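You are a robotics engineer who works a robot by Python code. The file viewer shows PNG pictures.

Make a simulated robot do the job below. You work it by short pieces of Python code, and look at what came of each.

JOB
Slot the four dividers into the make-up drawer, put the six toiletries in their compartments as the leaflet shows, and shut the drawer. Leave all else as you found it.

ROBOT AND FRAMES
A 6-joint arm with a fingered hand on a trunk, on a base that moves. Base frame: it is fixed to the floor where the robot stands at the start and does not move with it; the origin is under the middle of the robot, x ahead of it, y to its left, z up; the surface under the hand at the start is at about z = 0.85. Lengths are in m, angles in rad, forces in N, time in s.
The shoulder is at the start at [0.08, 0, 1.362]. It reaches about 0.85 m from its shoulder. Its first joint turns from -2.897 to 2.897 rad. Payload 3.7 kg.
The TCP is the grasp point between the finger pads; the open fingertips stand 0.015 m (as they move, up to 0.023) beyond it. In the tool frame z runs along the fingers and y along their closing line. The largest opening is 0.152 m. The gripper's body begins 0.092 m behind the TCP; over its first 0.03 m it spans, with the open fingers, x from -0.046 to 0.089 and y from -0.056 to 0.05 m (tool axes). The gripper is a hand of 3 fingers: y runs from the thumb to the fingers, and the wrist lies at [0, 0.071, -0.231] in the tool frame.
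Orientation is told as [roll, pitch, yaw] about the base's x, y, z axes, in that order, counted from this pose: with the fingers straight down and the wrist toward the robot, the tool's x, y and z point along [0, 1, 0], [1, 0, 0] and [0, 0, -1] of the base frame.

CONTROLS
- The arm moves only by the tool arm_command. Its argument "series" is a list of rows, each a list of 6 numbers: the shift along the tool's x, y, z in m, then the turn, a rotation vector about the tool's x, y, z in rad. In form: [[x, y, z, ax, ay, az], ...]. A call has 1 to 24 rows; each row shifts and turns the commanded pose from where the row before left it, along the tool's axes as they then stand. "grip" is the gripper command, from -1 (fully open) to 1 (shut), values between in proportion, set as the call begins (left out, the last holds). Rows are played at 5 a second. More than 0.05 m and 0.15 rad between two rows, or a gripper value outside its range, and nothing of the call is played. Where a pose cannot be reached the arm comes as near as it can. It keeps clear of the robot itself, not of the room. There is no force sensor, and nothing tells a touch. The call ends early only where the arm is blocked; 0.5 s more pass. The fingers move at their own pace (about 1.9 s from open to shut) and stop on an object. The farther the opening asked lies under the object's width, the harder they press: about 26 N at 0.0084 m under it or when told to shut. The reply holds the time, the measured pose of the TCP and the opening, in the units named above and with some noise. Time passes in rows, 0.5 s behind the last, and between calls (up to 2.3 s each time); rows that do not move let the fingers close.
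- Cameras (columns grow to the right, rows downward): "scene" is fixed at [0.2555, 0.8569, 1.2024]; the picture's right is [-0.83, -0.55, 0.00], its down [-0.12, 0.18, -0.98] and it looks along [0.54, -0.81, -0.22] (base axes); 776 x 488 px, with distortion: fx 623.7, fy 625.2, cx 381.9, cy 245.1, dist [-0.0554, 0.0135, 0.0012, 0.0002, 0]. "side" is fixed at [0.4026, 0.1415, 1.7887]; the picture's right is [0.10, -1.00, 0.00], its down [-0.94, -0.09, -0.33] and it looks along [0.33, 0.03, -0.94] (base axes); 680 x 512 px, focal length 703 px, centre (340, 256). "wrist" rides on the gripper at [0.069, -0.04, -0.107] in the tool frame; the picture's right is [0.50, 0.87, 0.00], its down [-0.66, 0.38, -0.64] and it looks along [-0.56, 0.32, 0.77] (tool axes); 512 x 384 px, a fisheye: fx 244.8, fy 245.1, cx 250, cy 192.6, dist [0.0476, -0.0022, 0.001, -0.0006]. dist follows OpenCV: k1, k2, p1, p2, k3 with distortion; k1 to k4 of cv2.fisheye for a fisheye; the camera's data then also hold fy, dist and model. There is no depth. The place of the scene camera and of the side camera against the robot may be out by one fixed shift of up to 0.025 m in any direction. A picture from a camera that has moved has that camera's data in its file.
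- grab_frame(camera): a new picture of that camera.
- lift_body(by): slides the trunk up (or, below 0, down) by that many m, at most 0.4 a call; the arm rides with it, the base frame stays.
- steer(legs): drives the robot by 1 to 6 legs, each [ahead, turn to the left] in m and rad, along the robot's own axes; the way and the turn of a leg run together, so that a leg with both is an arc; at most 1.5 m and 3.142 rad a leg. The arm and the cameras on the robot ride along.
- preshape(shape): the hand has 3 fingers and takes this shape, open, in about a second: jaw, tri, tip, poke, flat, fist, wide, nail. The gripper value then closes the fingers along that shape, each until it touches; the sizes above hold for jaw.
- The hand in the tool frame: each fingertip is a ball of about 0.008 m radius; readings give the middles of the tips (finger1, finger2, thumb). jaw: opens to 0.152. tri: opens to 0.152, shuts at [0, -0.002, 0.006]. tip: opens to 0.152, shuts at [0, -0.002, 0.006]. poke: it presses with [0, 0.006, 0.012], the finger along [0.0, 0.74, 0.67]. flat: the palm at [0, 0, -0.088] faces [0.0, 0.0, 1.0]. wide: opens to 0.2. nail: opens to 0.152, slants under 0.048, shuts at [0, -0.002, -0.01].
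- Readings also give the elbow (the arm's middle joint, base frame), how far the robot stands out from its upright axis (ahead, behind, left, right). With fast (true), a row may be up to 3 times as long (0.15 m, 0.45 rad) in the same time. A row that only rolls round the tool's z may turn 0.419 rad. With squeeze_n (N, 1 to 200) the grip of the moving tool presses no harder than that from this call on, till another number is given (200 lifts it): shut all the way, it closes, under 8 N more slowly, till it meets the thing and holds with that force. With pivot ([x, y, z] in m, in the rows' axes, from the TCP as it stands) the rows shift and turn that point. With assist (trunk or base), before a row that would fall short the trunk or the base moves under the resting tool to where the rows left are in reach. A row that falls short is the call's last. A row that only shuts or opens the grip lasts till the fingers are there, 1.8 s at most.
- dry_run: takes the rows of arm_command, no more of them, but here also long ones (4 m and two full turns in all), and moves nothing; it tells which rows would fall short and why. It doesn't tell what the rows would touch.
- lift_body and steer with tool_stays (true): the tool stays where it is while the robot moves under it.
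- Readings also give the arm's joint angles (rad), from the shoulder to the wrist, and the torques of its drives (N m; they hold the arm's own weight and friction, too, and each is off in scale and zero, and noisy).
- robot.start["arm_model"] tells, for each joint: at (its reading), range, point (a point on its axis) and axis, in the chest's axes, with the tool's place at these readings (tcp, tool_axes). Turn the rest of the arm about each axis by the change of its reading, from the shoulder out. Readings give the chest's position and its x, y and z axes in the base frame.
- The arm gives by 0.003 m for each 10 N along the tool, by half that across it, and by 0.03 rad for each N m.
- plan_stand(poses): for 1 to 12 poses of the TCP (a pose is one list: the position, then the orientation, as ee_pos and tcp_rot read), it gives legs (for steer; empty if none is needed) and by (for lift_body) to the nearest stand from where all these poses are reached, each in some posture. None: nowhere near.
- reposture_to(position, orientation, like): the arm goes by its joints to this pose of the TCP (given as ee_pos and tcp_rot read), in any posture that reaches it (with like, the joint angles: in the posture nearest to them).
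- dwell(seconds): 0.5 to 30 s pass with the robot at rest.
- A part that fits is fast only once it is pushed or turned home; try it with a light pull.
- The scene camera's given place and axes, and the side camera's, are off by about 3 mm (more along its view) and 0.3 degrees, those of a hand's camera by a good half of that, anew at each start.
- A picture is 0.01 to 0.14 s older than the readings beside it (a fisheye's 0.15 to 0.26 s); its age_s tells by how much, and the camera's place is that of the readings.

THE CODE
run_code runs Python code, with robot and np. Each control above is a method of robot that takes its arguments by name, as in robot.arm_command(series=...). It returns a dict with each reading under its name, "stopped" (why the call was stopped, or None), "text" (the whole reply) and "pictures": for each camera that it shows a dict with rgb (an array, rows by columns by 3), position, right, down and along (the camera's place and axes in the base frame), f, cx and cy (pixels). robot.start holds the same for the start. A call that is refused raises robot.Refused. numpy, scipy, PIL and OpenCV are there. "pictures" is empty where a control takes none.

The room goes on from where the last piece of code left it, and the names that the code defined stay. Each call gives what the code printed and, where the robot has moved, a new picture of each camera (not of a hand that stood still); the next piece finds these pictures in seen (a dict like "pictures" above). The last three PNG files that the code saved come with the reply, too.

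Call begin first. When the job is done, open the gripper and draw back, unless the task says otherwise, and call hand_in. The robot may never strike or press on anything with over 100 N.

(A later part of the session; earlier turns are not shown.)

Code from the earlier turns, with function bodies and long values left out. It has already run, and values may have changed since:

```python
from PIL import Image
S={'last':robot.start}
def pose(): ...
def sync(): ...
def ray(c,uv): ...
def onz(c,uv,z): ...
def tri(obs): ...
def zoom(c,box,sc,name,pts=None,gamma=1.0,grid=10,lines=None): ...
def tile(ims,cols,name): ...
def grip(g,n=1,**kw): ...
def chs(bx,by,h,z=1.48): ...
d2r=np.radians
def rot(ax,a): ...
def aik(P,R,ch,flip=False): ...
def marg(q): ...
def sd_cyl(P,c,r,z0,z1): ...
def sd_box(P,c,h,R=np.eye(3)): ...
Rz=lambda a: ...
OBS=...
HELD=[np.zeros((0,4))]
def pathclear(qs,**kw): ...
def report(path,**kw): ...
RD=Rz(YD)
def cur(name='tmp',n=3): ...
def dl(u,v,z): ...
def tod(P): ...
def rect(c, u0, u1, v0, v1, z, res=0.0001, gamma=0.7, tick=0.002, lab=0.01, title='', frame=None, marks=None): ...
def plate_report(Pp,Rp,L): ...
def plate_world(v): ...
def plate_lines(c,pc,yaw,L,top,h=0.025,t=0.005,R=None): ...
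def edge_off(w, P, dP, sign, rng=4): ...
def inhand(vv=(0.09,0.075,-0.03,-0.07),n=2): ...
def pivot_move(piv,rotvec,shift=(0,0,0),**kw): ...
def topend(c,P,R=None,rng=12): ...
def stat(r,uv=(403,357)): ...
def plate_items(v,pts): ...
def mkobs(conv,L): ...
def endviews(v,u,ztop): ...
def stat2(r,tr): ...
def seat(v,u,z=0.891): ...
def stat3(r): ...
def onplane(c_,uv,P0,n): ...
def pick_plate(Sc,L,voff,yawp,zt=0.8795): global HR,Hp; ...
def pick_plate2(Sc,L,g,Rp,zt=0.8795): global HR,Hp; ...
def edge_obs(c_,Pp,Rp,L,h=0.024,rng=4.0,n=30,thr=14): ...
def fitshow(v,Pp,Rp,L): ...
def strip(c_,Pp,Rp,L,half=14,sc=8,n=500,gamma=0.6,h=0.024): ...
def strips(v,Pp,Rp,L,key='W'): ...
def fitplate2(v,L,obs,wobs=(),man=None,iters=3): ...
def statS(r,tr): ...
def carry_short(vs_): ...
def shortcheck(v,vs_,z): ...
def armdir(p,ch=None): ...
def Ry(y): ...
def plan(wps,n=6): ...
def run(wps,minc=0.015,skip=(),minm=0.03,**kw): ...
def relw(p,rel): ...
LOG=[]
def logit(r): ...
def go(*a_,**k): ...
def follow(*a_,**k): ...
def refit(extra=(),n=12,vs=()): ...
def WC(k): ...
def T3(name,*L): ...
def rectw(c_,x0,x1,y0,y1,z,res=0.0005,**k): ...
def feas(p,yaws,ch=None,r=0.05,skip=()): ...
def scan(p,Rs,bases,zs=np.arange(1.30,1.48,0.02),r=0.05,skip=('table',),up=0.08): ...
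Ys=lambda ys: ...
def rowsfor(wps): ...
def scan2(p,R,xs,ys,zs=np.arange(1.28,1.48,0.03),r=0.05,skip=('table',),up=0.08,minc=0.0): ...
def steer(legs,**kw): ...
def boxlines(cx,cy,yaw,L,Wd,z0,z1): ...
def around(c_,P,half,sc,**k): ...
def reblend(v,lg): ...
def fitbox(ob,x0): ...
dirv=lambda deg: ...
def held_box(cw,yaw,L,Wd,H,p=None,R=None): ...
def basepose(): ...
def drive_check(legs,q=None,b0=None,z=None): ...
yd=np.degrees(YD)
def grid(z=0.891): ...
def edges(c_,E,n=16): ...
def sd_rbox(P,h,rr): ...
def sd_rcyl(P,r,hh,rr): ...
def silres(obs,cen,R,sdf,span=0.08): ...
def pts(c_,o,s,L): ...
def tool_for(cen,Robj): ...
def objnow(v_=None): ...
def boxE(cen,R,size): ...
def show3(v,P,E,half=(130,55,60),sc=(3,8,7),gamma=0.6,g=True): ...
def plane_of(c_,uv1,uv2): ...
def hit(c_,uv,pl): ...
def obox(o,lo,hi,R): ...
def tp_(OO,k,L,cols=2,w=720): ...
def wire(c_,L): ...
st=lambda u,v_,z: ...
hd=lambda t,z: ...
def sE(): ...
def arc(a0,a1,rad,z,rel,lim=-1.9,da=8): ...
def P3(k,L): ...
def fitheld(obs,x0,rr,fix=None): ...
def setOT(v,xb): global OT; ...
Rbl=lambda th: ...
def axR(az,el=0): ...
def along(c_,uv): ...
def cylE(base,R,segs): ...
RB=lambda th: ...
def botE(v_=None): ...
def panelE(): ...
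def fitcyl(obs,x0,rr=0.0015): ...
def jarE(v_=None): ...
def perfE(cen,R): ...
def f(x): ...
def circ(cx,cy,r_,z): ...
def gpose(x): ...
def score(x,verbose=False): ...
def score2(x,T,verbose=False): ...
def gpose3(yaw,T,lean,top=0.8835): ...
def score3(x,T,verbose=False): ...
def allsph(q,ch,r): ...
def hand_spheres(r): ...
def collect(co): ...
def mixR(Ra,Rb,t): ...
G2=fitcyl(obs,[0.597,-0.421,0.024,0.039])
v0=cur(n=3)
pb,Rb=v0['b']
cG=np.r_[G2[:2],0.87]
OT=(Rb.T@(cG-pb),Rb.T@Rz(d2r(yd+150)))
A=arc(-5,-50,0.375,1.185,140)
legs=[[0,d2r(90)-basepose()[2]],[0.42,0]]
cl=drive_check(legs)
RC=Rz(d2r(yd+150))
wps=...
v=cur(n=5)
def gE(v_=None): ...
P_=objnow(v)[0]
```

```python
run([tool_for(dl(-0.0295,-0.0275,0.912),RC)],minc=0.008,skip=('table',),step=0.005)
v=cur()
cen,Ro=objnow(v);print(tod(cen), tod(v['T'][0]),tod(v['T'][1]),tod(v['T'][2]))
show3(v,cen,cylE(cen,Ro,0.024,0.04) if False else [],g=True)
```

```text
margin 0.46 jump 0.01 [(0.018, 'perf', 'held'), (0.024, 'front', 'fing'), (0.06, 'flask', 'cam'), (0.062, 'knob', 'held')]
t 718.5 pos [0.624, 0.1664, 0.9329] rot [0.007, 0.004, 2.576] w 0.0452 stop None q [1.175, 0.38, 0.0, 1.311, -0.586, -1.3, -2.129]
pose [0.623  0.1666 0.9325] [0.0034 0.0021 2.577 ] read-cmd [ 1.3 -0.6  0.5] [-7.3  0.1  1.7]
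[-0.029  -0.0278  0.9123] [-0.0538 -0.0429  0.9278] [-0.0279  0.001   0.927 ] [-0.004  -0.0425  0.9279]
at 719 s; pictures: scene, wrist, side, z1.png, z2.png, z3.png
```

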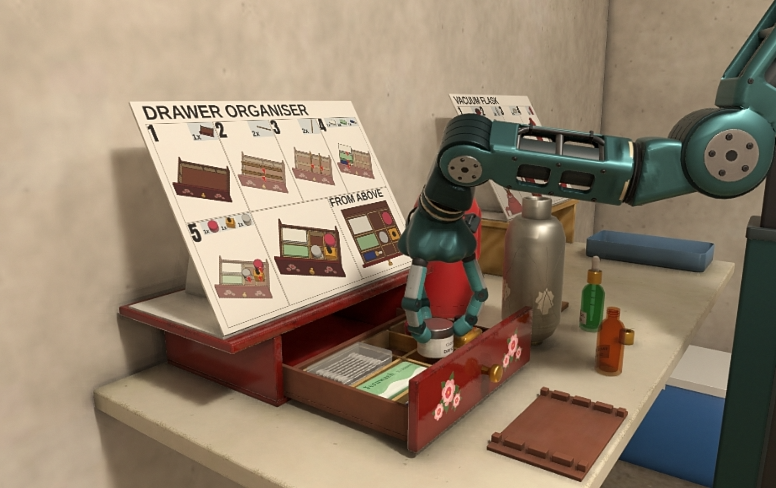

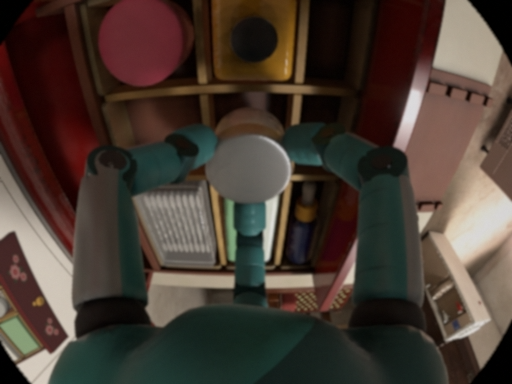

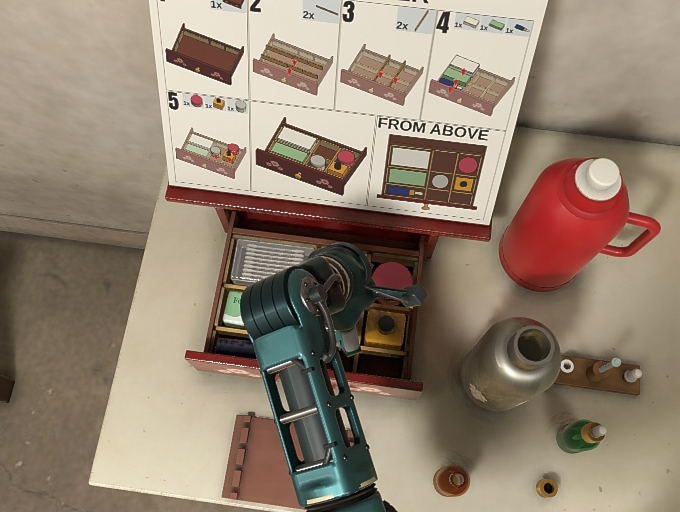

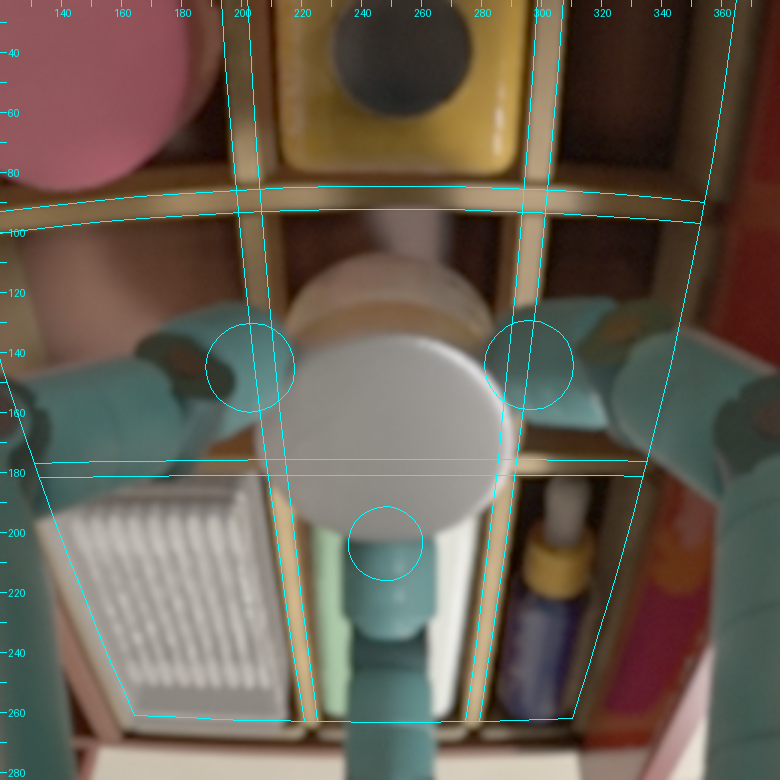

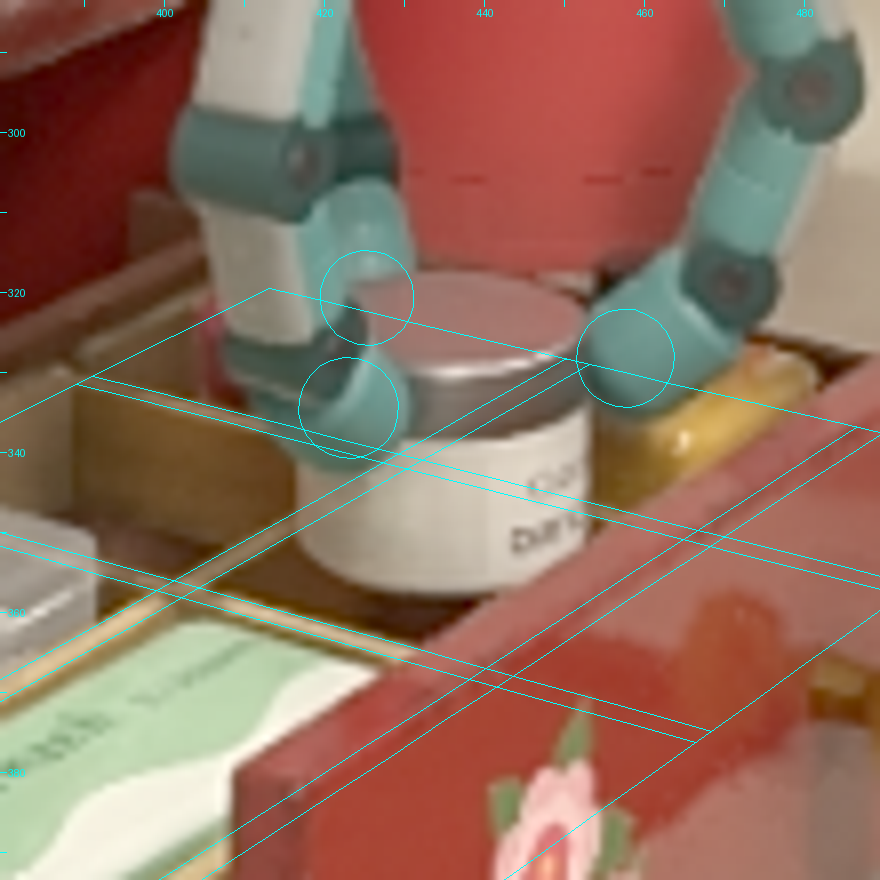

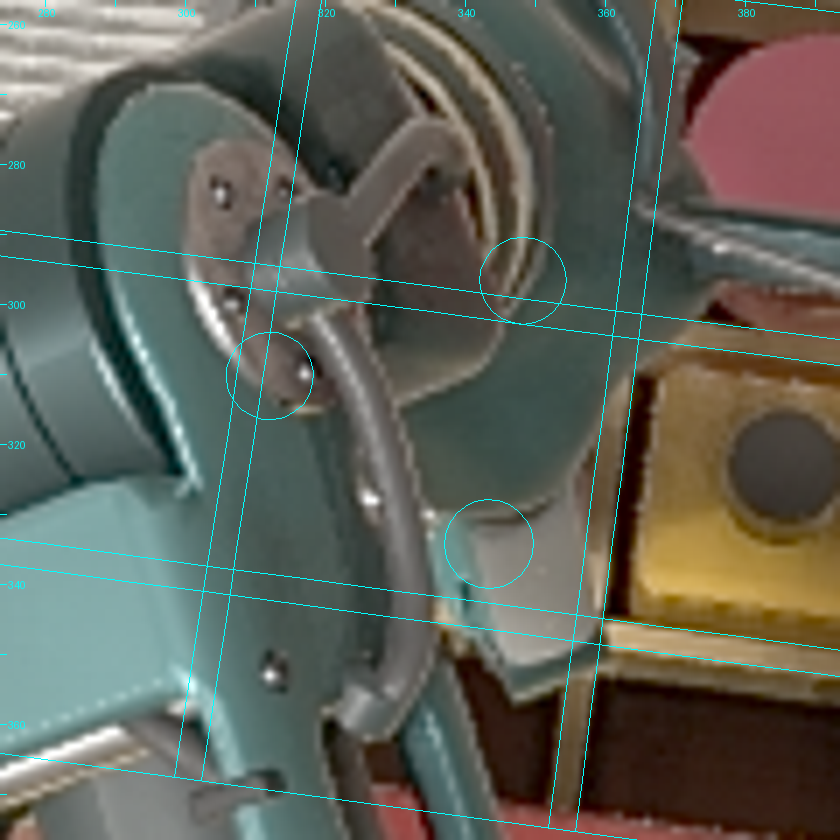

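```python
run([tool_for(dl(-0.0297,-0.0275,0.8865),RC)],minc=0.006,skip=('table',),step=0.004)
v=cur()
cen,Ro=objnow(v);print(tod(cen), tod(v['T'][0]),tod(v['T'][1]),tod(v['T'][2]))
show3(v,cen,cylE(cen,Ro,[(-0.02,0.02,0.024)]),g=True)
```

```text
margin 0.41 jump 0.02 [(0.013, 'front', 'fing'), (0.016, 'perf', 'fing'), (0.055, 'knob', 'fing'), (0.06, 'flask', 'cam')]
t 720.9 pos [0.6248, 0.1658, 0.9063] rot [0.007, 0.004, 2.578] w 0.0452 stop None q [1.176, 0.386, 0.0, 1.206, -0.606, -1.216, -2.07]
pose [0.6233 0.1665 0.9066] [0.0032 0.0019 2.5768] read-cmd [ 2.3 -1.2 -0.4] [-7.3  0.1  1.7]
[-0.0287 -0.0279  0.8864] [-0.0535 -0.043   0.9019] [-0.0276  0.0009  0.9011] [-0.0037 -0.0426  0.902 ]
at 721 s; pictures: scene, wrist, side, z1.png, z2.png, z3.png
```

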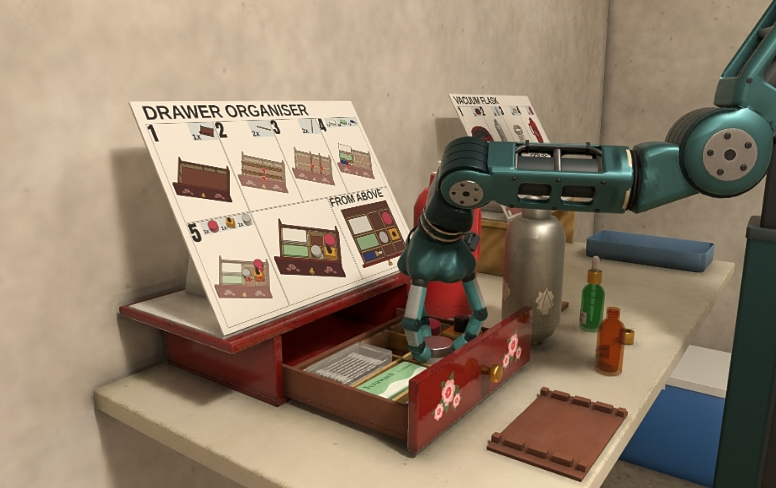

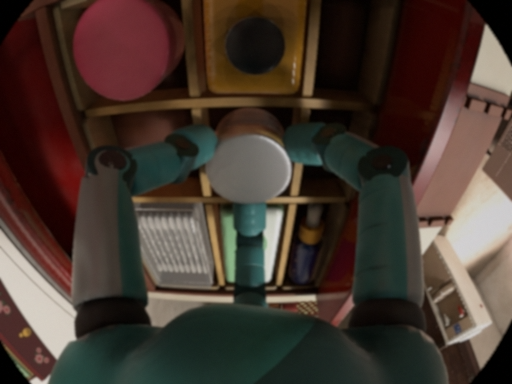

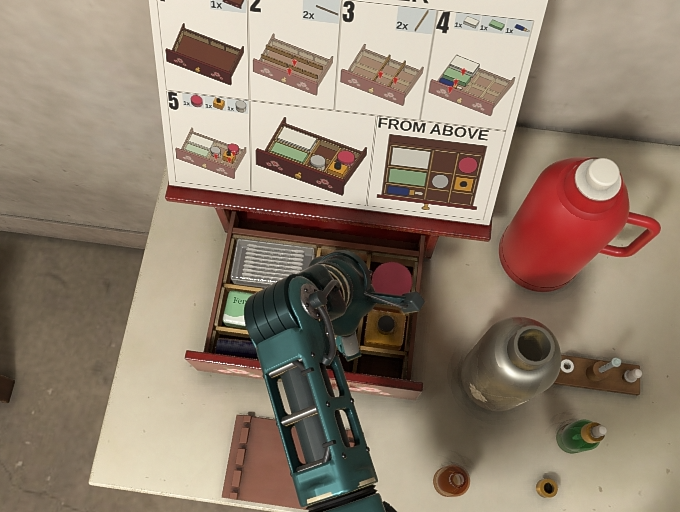

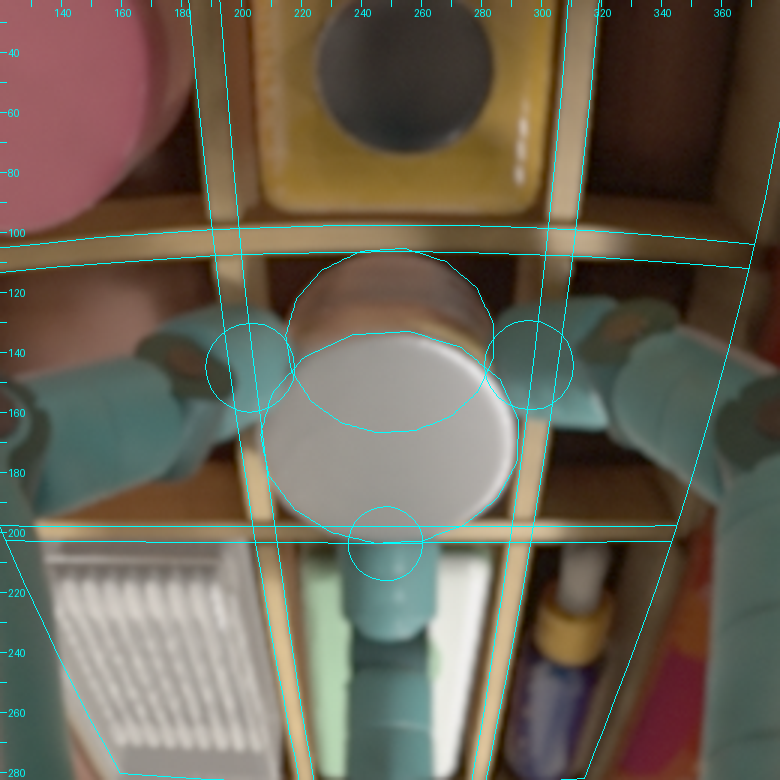

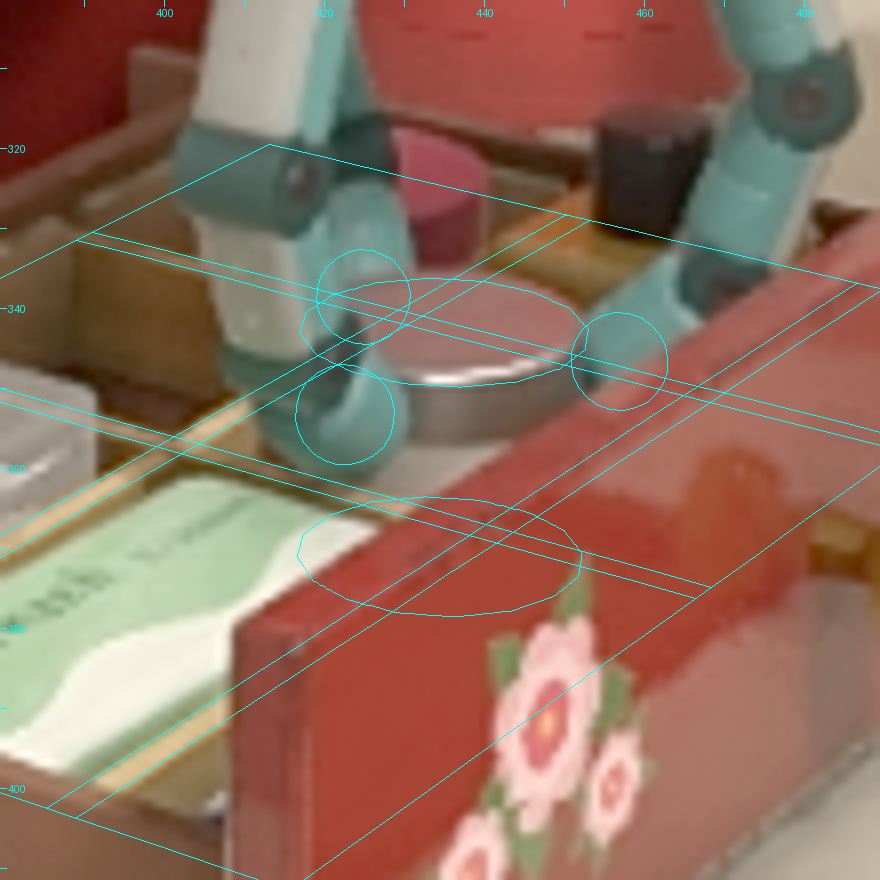

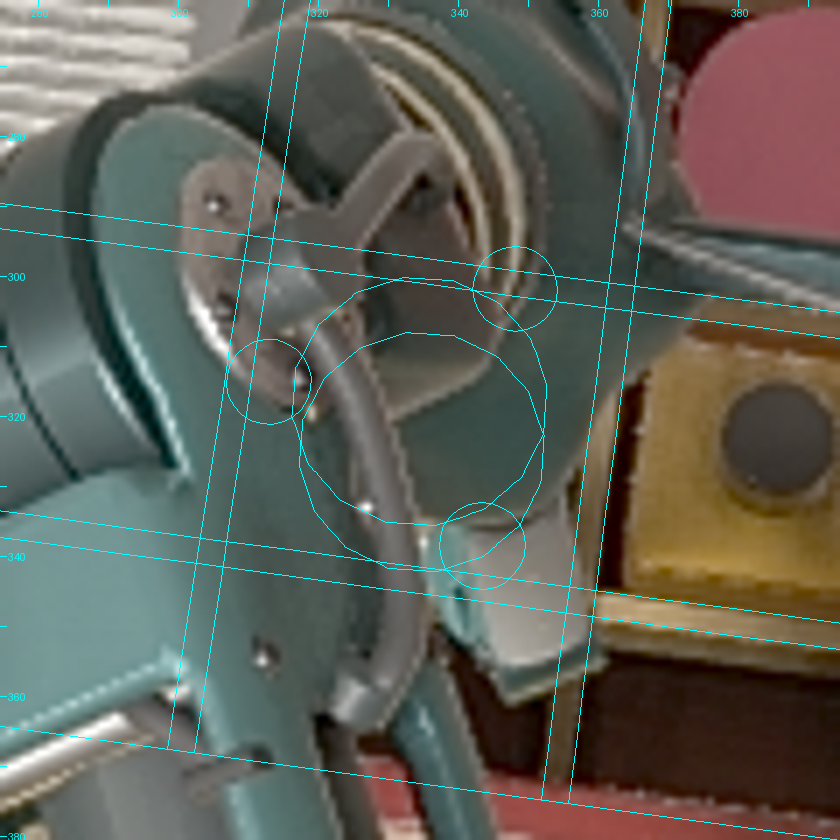

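```python
grip(0.32);grip(0.24)
HELD[0]=[]
p0_=S['cp'].copy();R_=S['cR'].copy()
run([(p0_+[0,0,0.03],R_)],minc=0.003,skip=('table',),step=0.006)
run([(p0_+[0,0,0.10],R_)],minc=0.003,skip=('table',),step=0.02)
v=cur()
show3(v,dl(-0.02,-0.03,0.89),cylE(dl(-0.029,-0.0278,0.887),RC,[(-0.02,0.02,0.024)]),half=(150,80,100),sc=(3,6,4),g=False)
```

```text
w 0.0517 [[0.0295, 0.0159, 0.0064], [-0.0285, 0.0163, 0.0052], [-0.0006, -0.0333, 0.0063]] None
w 0.0593 [[0.0316, 0.0176, 0.0062], [-0.0315, 0.0176, 0.0056], [0.0001, -0.0373, 0.0062]] None
margin 0.42 jump 0.02 [(0.013, 'front', 'fing'), (0.018, 'perf', 'fing'), (0.054, 'knob', 'fing'), (0.06, 'flask', 'cam')]
t 724.6 pos [0.624, 0.1667, 0.9377] rot [0.007, 0.004, 2.578] w 0.0588 stop None q [1.176, 0.38, 0.0, 1.33, -0.583, -1.314, -2.142]
margin 0.48 jump 0.04 [(0.026, 'front', 'fing'), (0.037, 'perf', 'fing'), (0.06, 'flask', 'cam'), (0.066, 'knob', 'fing')]
t 725.8 pos [0.6245, 0.1665, 1.0087] rot [0.005, 0.006, 2.578] w 0.0589 stop None q [1.176, 0.41, 0.0, 1.553, -0.564, -1.525, -2.279]
pose [0.6228 0.1664 1.0072] [0.0031 0.0016 2.5768] read-cmd [ 1.4 -2.3  0.6] [-7.3  0.1  1.7]
at 726 s; pictures: scene, wrist, side, z1.png, z2.png, z3.png
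```

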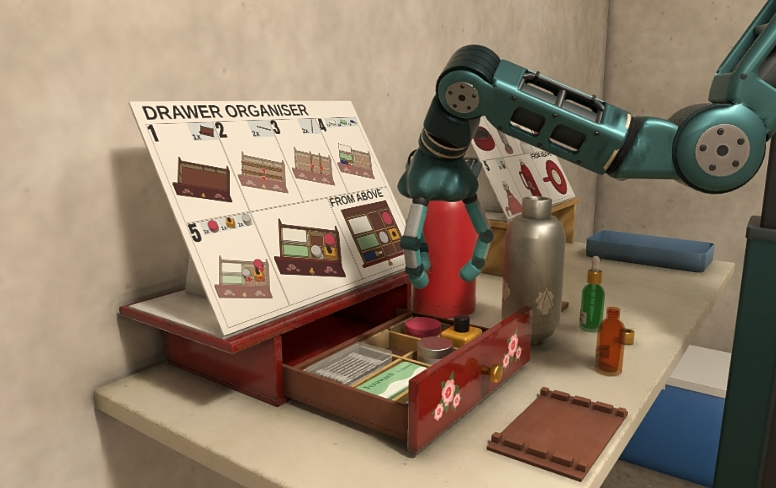

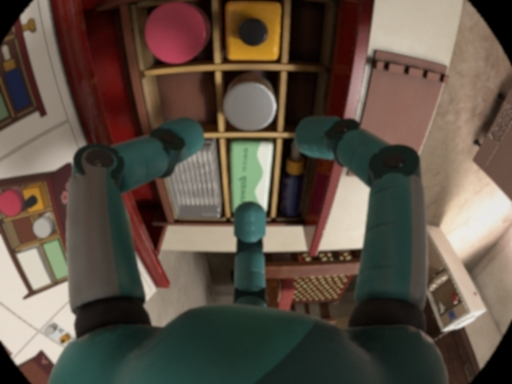

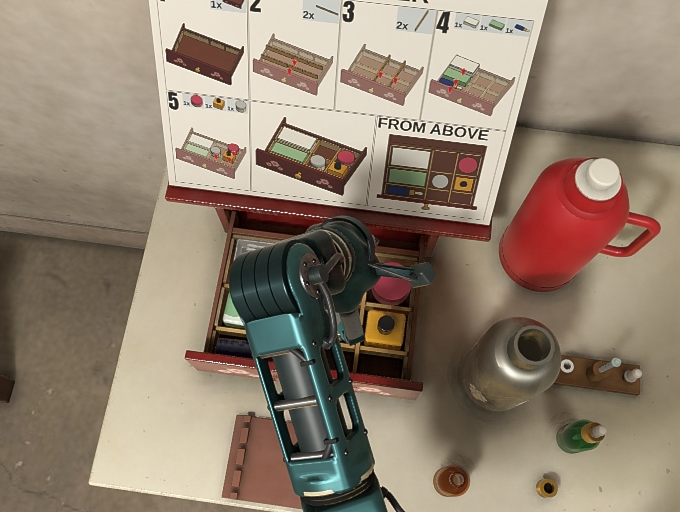

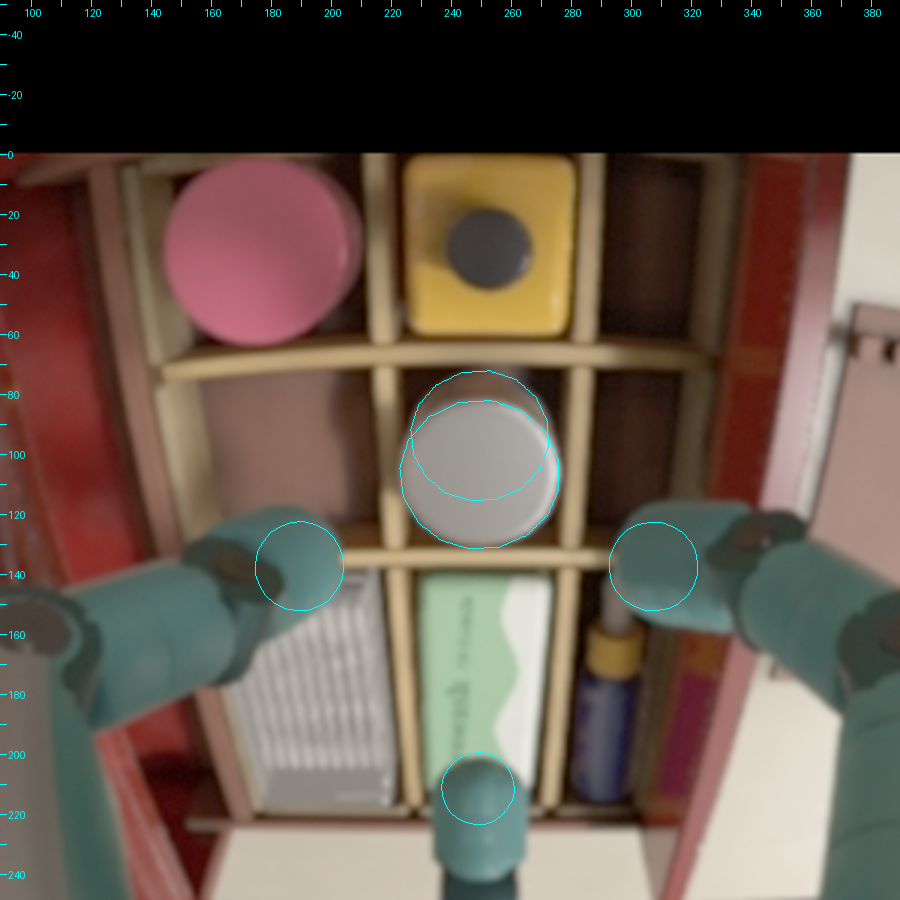

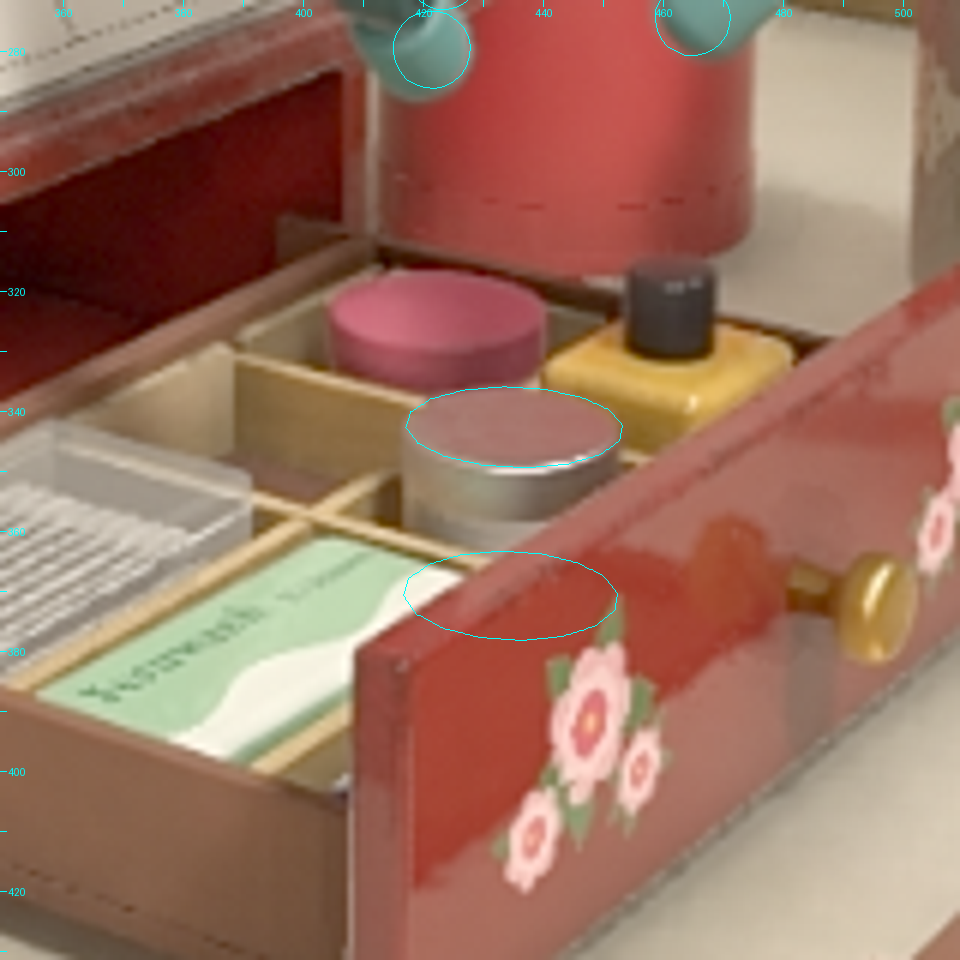

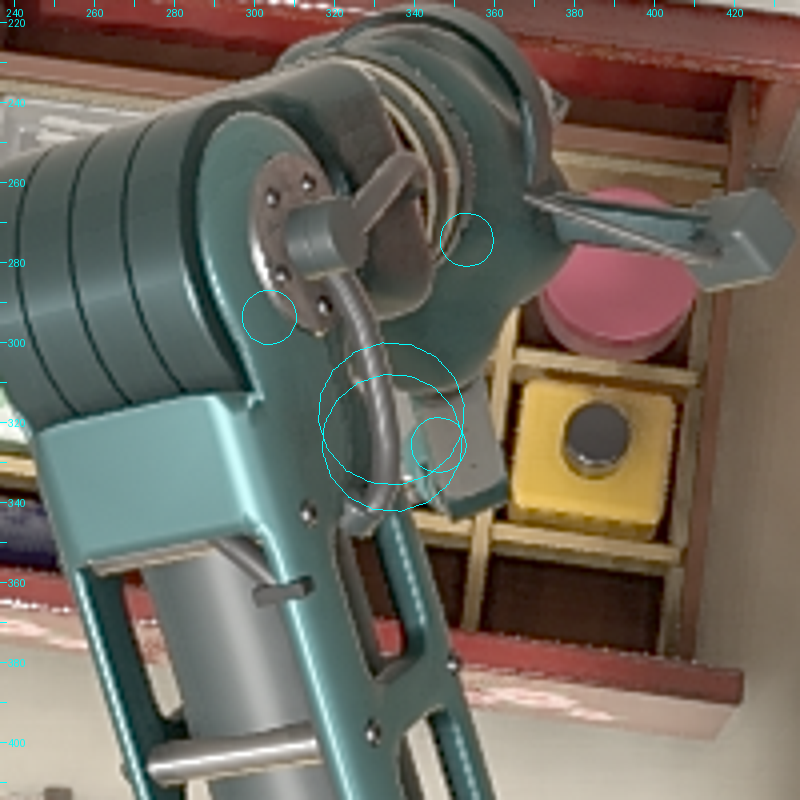

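```python
U_=RD[:,0];axp=np.cross(U_,[0,0,1.])
def Rp(th,yaw): return rot(axp,d2r(th))@Ry(yaw)
print(Rp(50,147.6)[:,2])
bp=basepose()
res_=[]
for th in (40,50,55,60,65,70):
    for yaw in (87.6,117.6,132.6,147.6,162.6,177.6):
        R=Rp(th,yaw)
        for z in np.arange(1.20,1.48,0.03):
            ch=chs(bp[0],bp[1],bp[2],z)
            qs=[aik(dl(u,0.0,0.902),R,ch) for u in np.linspace(-0.18,0.085,8)]
            m=min(marg(q) for q in qs)
            if m>0.1:
                pc=pathclear(qs,ch=ch,r=0.008,skip=('front','knob','perf'))
                res_.append((th,yaw,round(z,2),round(m,2),round(np.abs(np.diff(qs,axis=0)).max(),2),round(min(abs(q[5]) for q in qs),2),pc[:3]))
import itertools
for k,g_ in itertools.groupby(res_,key=lambda t:t[:2]):
    g_=list(g_);bst=max(g_,key=lambda t:t[3]);print(k,g_[0][2],g_[-1][2],bst[2:])
```

```text
[ 0.7654 -0.032  -0.6428]
(40, 117.6) 1.32 1.44 (np.float64(1.41), np.float64(0.23), np.float64(0.21), np.float64(1.18), [(0.003, 'cab', 'fing'), (0.008, 'cabbody', 'fing'), (0.02, 'leaf', 'fing')])
(40, 132.6) 1.2 1.44 (np.float64(1.38), np.float64(0.33), np.float64(0.17), np.float64(1.06), [(-0.004, 'cab', 'fing'), (0.004, 'cabbody', 'fing'), (0.011, 'leaf', 'fing')])
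(40, 147.6) 1.2 1.44 (np.float64(1.35), np.float64(0.47), np.float64(0.15), np.float64(0.92), [(-0.009, 'cab', 'fing'), (0.001, 'cabbody', 'fing'), (0.004, 'leaf', 'fing')])
(40, 162.6) 1.23 1.47 (np.float64(1.35), np.float64(0.49), np.float64(0.15), np.float64(0.73), [(-0.012, 'cab', 'fing'), (-0.001, 'cabbody', 'fing'), (0.001, 'leaf', 'fing')])
(40, 177.6) 1.26 1.47 (np.float64(1.35), np.float64(0.48), np.float64(0.16), np.float64(0.55), [(-0.013, 'cab', 'fing'), (-0.002, 'cabbody', 'fing'), (-0.001, 'leaf', 'fing')])
(50, 87.6) 1.44 1.44 (np.float64(1.44), np.float64(0.12), np.float64(0.29), np.float64(1.26), [(-0.004, 'cab', 'fing'), (0.005, 'cabbody', 'fing'), (0.013, 'leaf', 'fing')])
(50, 117.6) 1.26 1.44 (np.float64(1.41), np.float64(0.21), np.float64(0.21), np.float64(1.15), [(0.007, 'cab', 'fing'), (0.007, 'cabbody', 'fing'), (0.027, 'table', 'fing')])
(50, 132.6) 1.2 1.44 (np.float64(1.38), np.float64(0.31), np.float64(0.17), np.float64(1.04), [(0.001, 'cab', 'fing'), (0.006, 'cabbody', 'fing'), (0.02, 'leaf', 'fing')])
(50, 147.6) 1.2 1.44 (np.float64(1.32), np.float64(0.44), np.float64(0.15), np.float64(0.9), [(-0.004, 'cab', 'fing'), (0.005, 'cabbody', 'fing'), (0.013, 'leaf', 'fing')])
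(50, 162.6) 1.2 1.44 (np.float64(1.32), np.float64(0.52), np.float64(0.16), np.float64(0.7), [(-0.006, 'cab', 'fing'), (0.003, 'cabbody', 'fing'), (0.009, 'leaf', 'fing')])
(50, 177.6) 1.23 1.44 (np.float64(1.32), np.float64(0.49), np.float64(0.17), np.float64(0.49), [(-0.007, 'cab', 'fing'), (0.003, 'cabbody', 'fing'), (0.008, 'leaf', 'fing')])
(55, 117.6) 1.2 1.41 (np.float64(1.41), np.float64(0.19), np.float64(0.21), np.float64(1.16), [(0.007, 'cabbody', 'fing'), (0.009, 'cab', 'fing'), (0.022, 'table', 'fing')])
(55, 132.6) 1.2 1.41 (np.float64(1.35), np.float64(0.28), np.float64(0.15), np.float64(1.05), [(0.003, 'cab', 'fing'), (0.006, 'cabbody', 'fing'), (0.023, 'leaf', 'fing')])
(55, 147.6) 1.2 1.41 (np.float64(1.29), np.float64(0.42), np.float64(0.16), np.float64(0.9), [(-0.001, 'cab', 'fing'), (0.006, 'cabbody', 'fing'), (0.017, 'leaf', 'fing')])
(55, 162.6) 1.2 1.41 (np.float64(1.32), np.float64(0.5), np.float64(0.17), np.float64(0.69), [(-0.003, 'cab', 'fing'), (0.005, 'cabbody', 'fing'), (0.014, 'leaf', 'fing')])
(55, 177.6) 1.2 1.44 (np.float64(1.32), np.float64(0.51), np.float64(0.18), np.float64(0.49), [(-0.003, 'cab', 'fing'), (0.004, 'cabbody', 'fing'), (0.013, 'leaf', 'fing')])
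(60, 117.6) 1.2 1.41 (np.float64(1.41), np.float64(0.16), np.float64(0.24), np.float64(1.19), [(0.007, 'cabbody', 'fing'), (0.011, 'cab', 'fing'), (0.016, 'table', 'fing')])
(60, 132.6) 1.2 1.41 (np.float64(1.2), np.float64(0.29), np.float64(0.15), np.float64(1.11), [(0.005, 'cab', 'fing'), (0.007, 'cabbody', 'fing'), (0.008, 'table', 'fore')])
(60, 147.6) 1.2 1.41 (np.float64(1.26), np.float64(0.42), np.float64(0.16), np.float64(0.89), [(0.002, 'cab', 'fing'), (0.006, 'cabbody', 'fing'), (0.022, 'leaf', 'fing')])
(60, 162.6) 1.2 1.41 (np.float64(1.29), np.float64(0.53), np.float64(0.17), np.float64(0.7), [(-0.0, 'cab', 'fing'), (0.006, 'cabbody', 'fing'), (0.018, 'leaf', 'fing')])
(60, 177.6) 1.2 1.41 (np.float64(1.29), np.float64(0.52), np.float64(0.19), np.float64(0.49), [(-0.001, 'cab', 'fing'), (0.005, 'cabbody', 'fing'), (0.017, 'leaf', 'fing')])
(65, 117.6) 1.2 1.38 (np.float64(1.2), np.float64(0.15), np.float64(0.14), np.float64(1.25), [(0.007, 'cabbody', 'fing'), (0.007, 'table', 'fore'), (0.012, 'cab', 'fing')])
(65, 132.6) 1.2 1.38 (np.float64(1.2), np.float64(0.3), np.float64(0.15), np.float64(1.08), [(0.007, 'cab', 'fing'), (0.007, 'cabbody', 'fing'), (0.007, 'table', 'fore')])
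(65, 147.6) 1.2 1.38 (np.float64(1.23), np.float64(0.43), np.float64(0.16), np.float64(0.89), [(0.003, 'cab', 'fing'), (0.006, 'cabbody', 'fing'), (0.017, 'table', 'fing')])
(65, 162.6) 1.2 1.38 (np.float64(1.26), np.float64(0.51), np.float64(0.17), np.float64(0.71), [(0.001, 'cab', 'fing'), (0.006, 'cabbody', 'fing'), (0.022, 'leaf', 'fing')])
(65, 177.6) 1.2 1.41 (np.float64(1.29), np.float64(0.51), np.float64(0.19), np.float64(0.54), [(0.0, 'cab', 'fing'), (0.006, 'cabbody', 'fing'), (0.021, 'leaf', 'fing')])
(70, 117.6) 1.2 1.38 (np.float64(1.2), np.float64(0.16), np.float64(0.14), np.float64(1.22), [(0.006, 'table', 'fing'), (0.008, 'cabbody', 'fing'), (0.014, 'cab', 'fing')])
(70, 132.6) 1.2 1.38 (np.float64(1.2), np.float64(0.3), np.float64(0.15), np.float64(1.06), [(0.004, 'table', 'fore'), (0.007, 'cabbody', 'fing'), (0.009, 'cab', 'fing')])
(70, 147.6) 1.2 1.38 (np.float64(1.23), np.float64(0.42), np.float64(0.16), np.float64(0.9), [(0.005, 'cab', 'fing'), (0.007, 'cabbody', 'fing'), (0.013, 'table', 'fing')])
(70, 162.6) 1.2 1.38 (np.float64(1.26), np.float64(0.52), np.float64(0.18), np.float64(0.75), [(0.003, 'cab', 'fing'), (0.006, 'cabbody', 'fing'), (0.016, 'table', 'wr')])
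(70, 177.6) 1.2 1.38 (np.float64(1.26), np.float64(0.53), np.float64(0.19), np.float64(0.56), [(0.002, 'cab', 'fing'), (0.006, 'cabbody', 'fing'), (0.014, 'table', 'wr')])
at 726 s; pictures: none, as the robot has not moved
```

```python
RPU=Rp(55,147.6)
wps=[(dl(-0.09,-0.02,1.06),Rp(10,147.6)),(dl(-0.17,0,1.08),Rp(35,147.6)),(dl(-0.19,0,1.10),RPU)]
path=plan(wps);report(path)
for x in path[::3]: print(None if x[2] is None else x[2].round(2))
```

```text
margin 0.34 jump 0.10 [(0.066, 'front', 'fing'), (0.075, 'flask', 'cam'), (0.087, 'perf', 'fing'), (0.105, 'knob', 'fing')]
[ 1.15  0.37  0.    1.64 -0.58 -1.55 -2.28]
[ 1.08  0.27  0.    1.87 -0.65 -1.62 -2.27]
[ 0.97  0.16  0.    2.07 -0.77 -1.64 -2.22]
[ 0.75 -0.01  0.    2.2  -1.02 -1.58 -2.01]
[ 0.52 -0.13  0.    2.22 -1.28 -1.58 -1.77]
[ 0.39 -0.2   0.    2.18 -1.48 -1.59 -1.59]
at 726 s; pictures: none, as the robot has not moved
```

```python
run(wps,minc=0.03)
v=cur()
vfin=v
rect(v['SD'],-0.125,0.125,-0.165,0.165,0.891,res=0.00035,tick=0.01,lab=0.05).save('y1.png')
zoom(v['SD'],(165,85,500,225),3,None).save('y2.png')
zoom(v['SC'],(230,270,550,465),3,None).save('y3.png')
```

```text
margin 0.34 jump 0.10 [(0.066, 'front', 'fing'), (0.075, 'flask', 'cam'), (0.087, 'perf', 'fing'), (0.105, 'knob', 'fing')]
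t 728.7 pos [0.4652, 0.2019, 1.1005] rot [-0.625, 0.793, 2.301] w 0.0589 stop None q [0.323, -0.218, 0.0, 2.121, -1.613, -1.62, -1.482]
pose [0.4641 0.2015 1.1001] [-0.6203  0.7907  2.3077] read-cmd [2.3 0.4 0.1] [-2.9 -3.4 -6.4]
at 729 s; pictures: scene, wrist, side, y1.png, y2.png, y3.png
```

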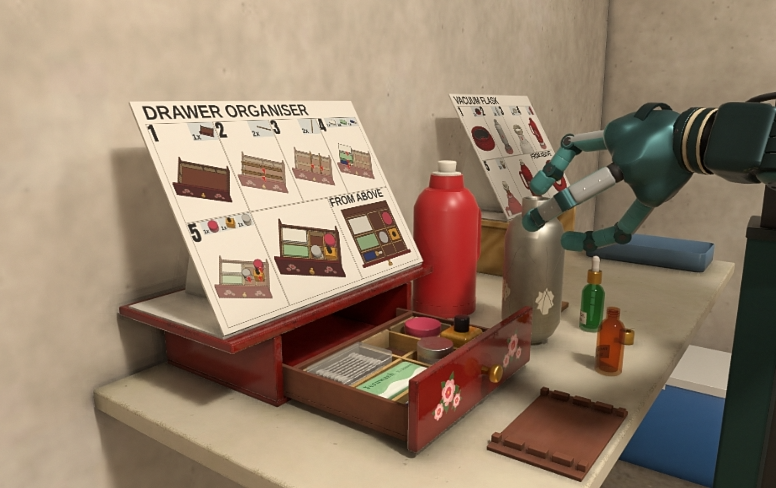

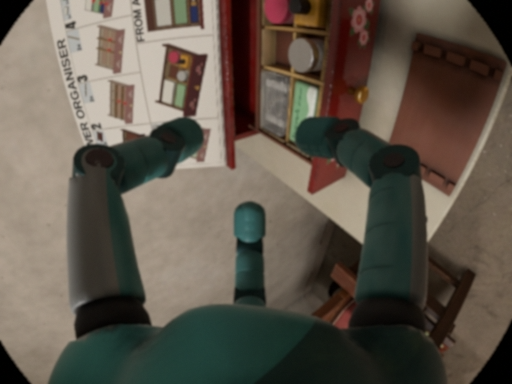

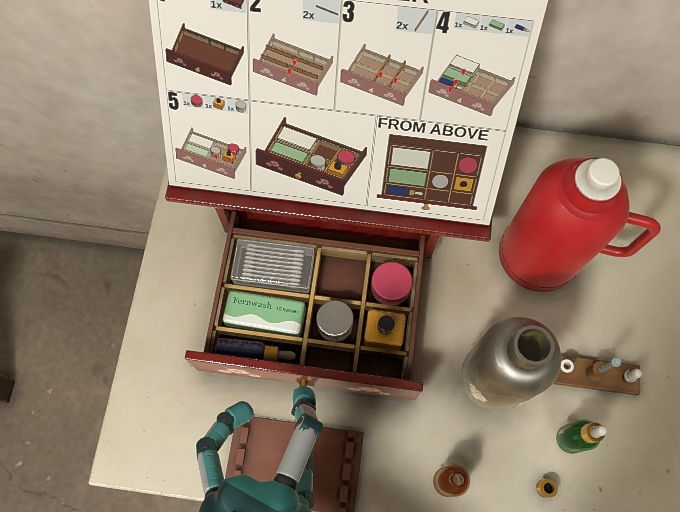

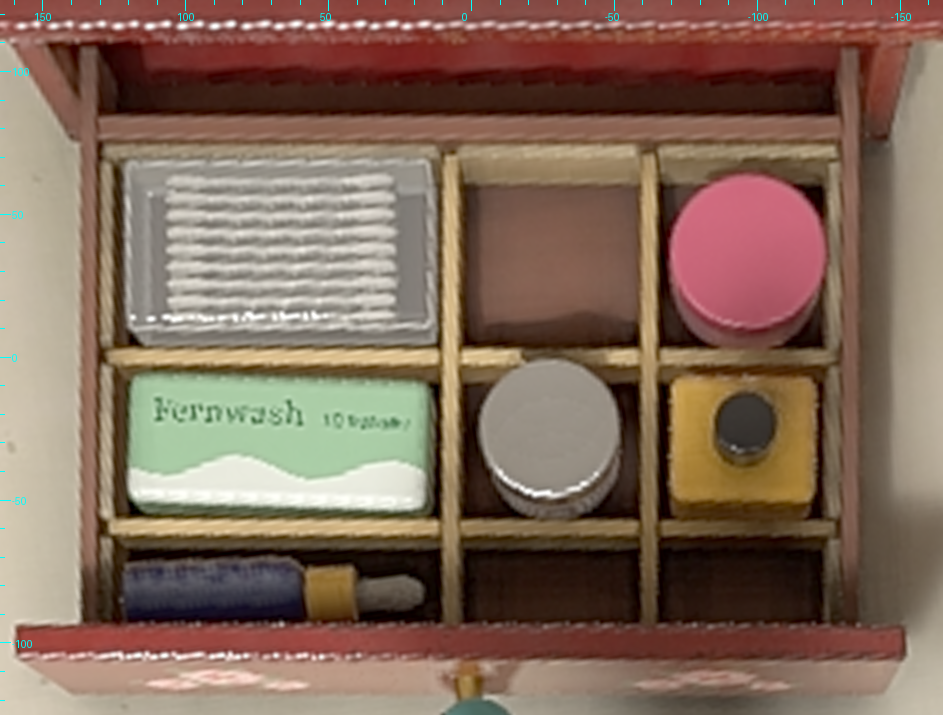

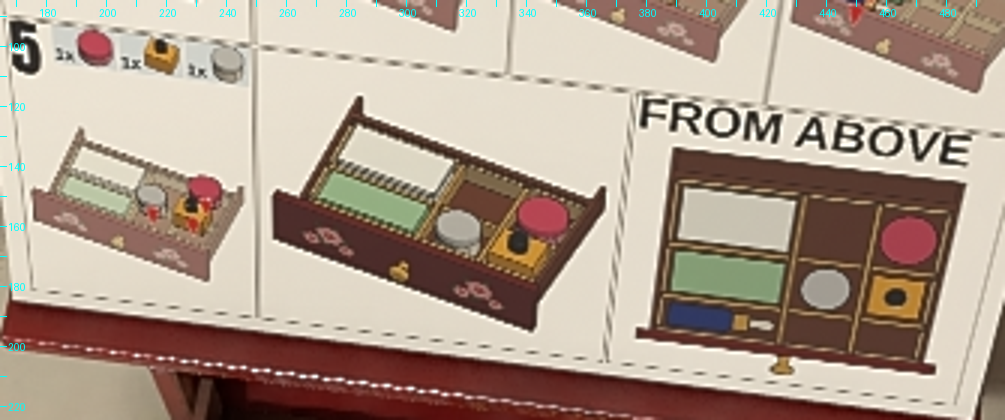

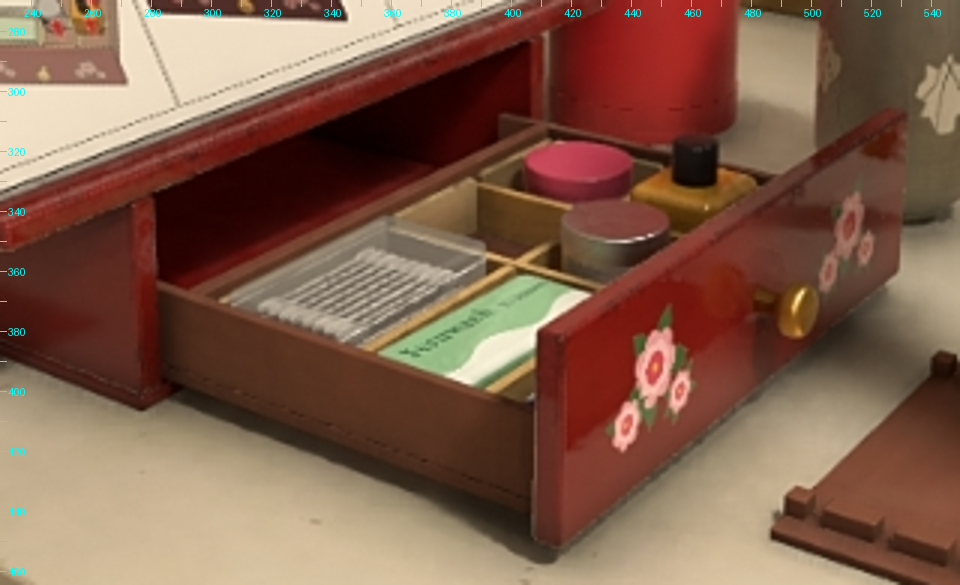

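```python
tile([zoom(v['SC'],(260,325,300,415),10,None,gamma=0.6),zoom(v['SC'],(395,365,435,455),10,None,gamma=0.6)],2).save('z1.png') if False else None
def hcat(ims):
    W_=sum(i.width for i in ims);H_=max(i.height for i in ims);o=Image.new('RGB',(W_,H_));x=0
    for i in ims: o.paste(i,(x,0));x+=i.width
    return o
hcat([zoom(v['SC'],(260,325,300,415),10,None,gamma=0.6),zoom(v['SC'],(395,368,435,458),10,None,gamma=0.6)]).save('z1.png')
hcat([zoom(v['SD'],(205,195,250,245),10,None,gamma=0.6),zoom(v['SD'],(410,220,455,270),10,None,gamma=0.6)]).save('z2.png')
hcat([zoom(v['SC'],(475,358,510,388),12,None,gamma=0.6),zoom(v['W'],(340,80,378,110),12,None,gamma=0.6)]).save('z3.png')
```

```text
at 729 s; pictures: z1.png, z2.png, z3.png
```

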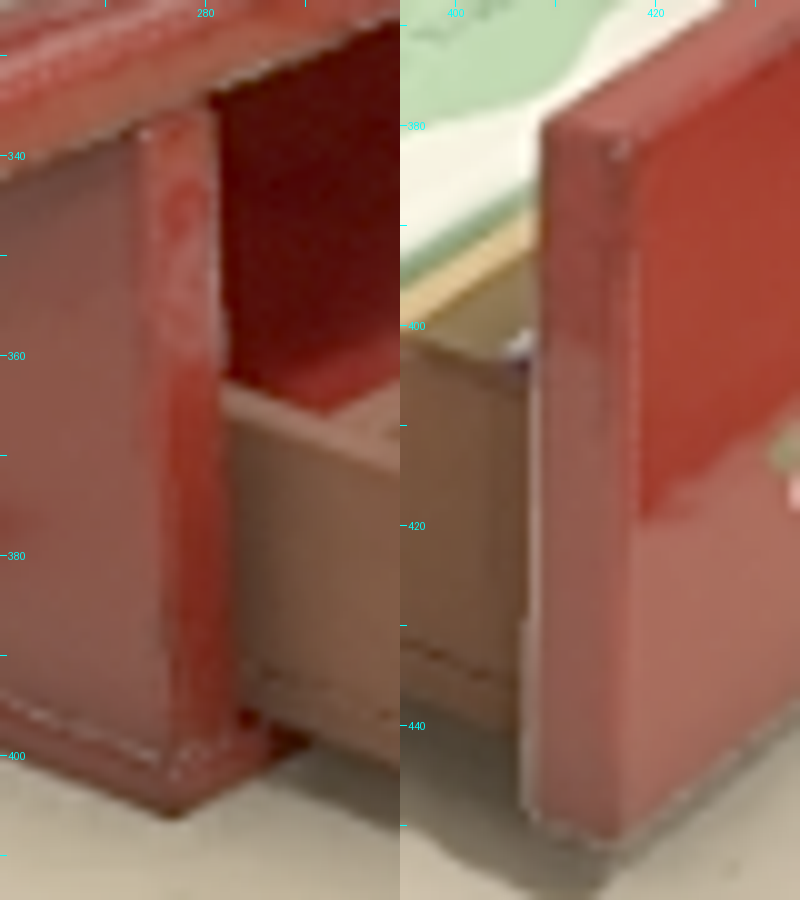

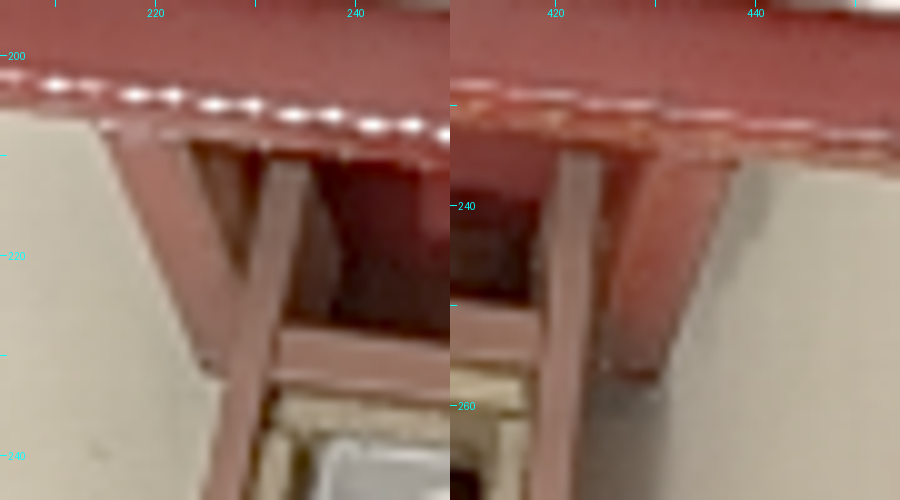

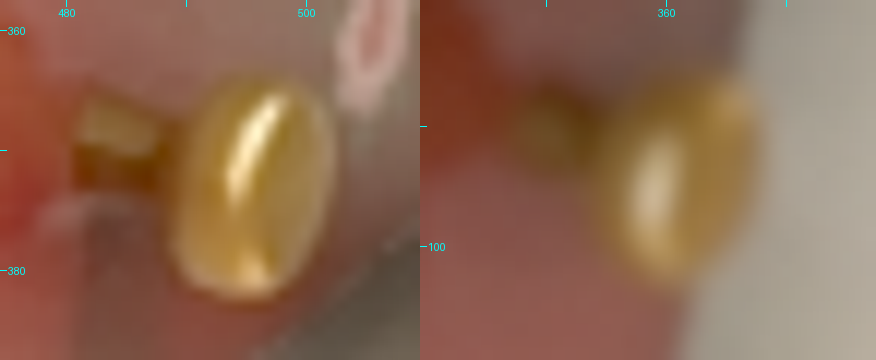

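```python
print('cab L bottom (scene)',tod(onz(v['SC'],(277,406.5),0.85)),'(side)',tod(onz(v['SD'],(224.8,232.3),0.85)))
print('cab R bottom (side)',tod(onz(v['SD'],(430.5,257.7),0.85)))
P_,e_=tri([(v['SC'],(277,406.5)),(v['SD'],(224.8,232.3))]);print(tod(P_),e_)
P_,e_=tri([(v['SC'],(495.6,373.2)),(v['W'],(361,94.5))]);print('knob head',tod(P_),e_)
def onv(c_,uv,vv):
    d=RD.T@ray(c_,uv);o=tod(np.array(c_['position']));return o+d*(vv-o[1])/d[1]
for nm,uv in (('panel inner top',(408.7,379.5)),('panel inner bot',(406.8,449)),('panel outer top',(417,382)),('panel outer bot',(415.7,452.3)),('cab top',(273.7,337)),('cab bot',(277,406.5))): print(nm,onv(v['SC'],uv,0.147))
```

```text
cab L bottom (scene) [0.0927 0.1466 0.85  ] (side) [0.0902 0.1495 0.85  ]
cab R bottom (side) [ 0.0914 -0.1496  0.85  ]
[0.0897 0.1492 0.8519] [array([0.2, 0. ]), array([-0.1, -0.2])]
knob head [-0.1316  0.0005  0.9004] [array([0.4, 0.3]), array([-0.5, -0. ])]
panel inner top [-0.1027  0.147   0.9401]
panel inner bot [-0.1013  0.147   0.8601]
panel outer top [-0.1128  0.147   0.9401]
panel outer bot [-0.1125  0.147   0.8602]
cab top [0.0927 0.147  0.9417]
cab bot [0.0923 0.147  0.8503]
at 729 s; pictures: none, as the robot has not moved
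```

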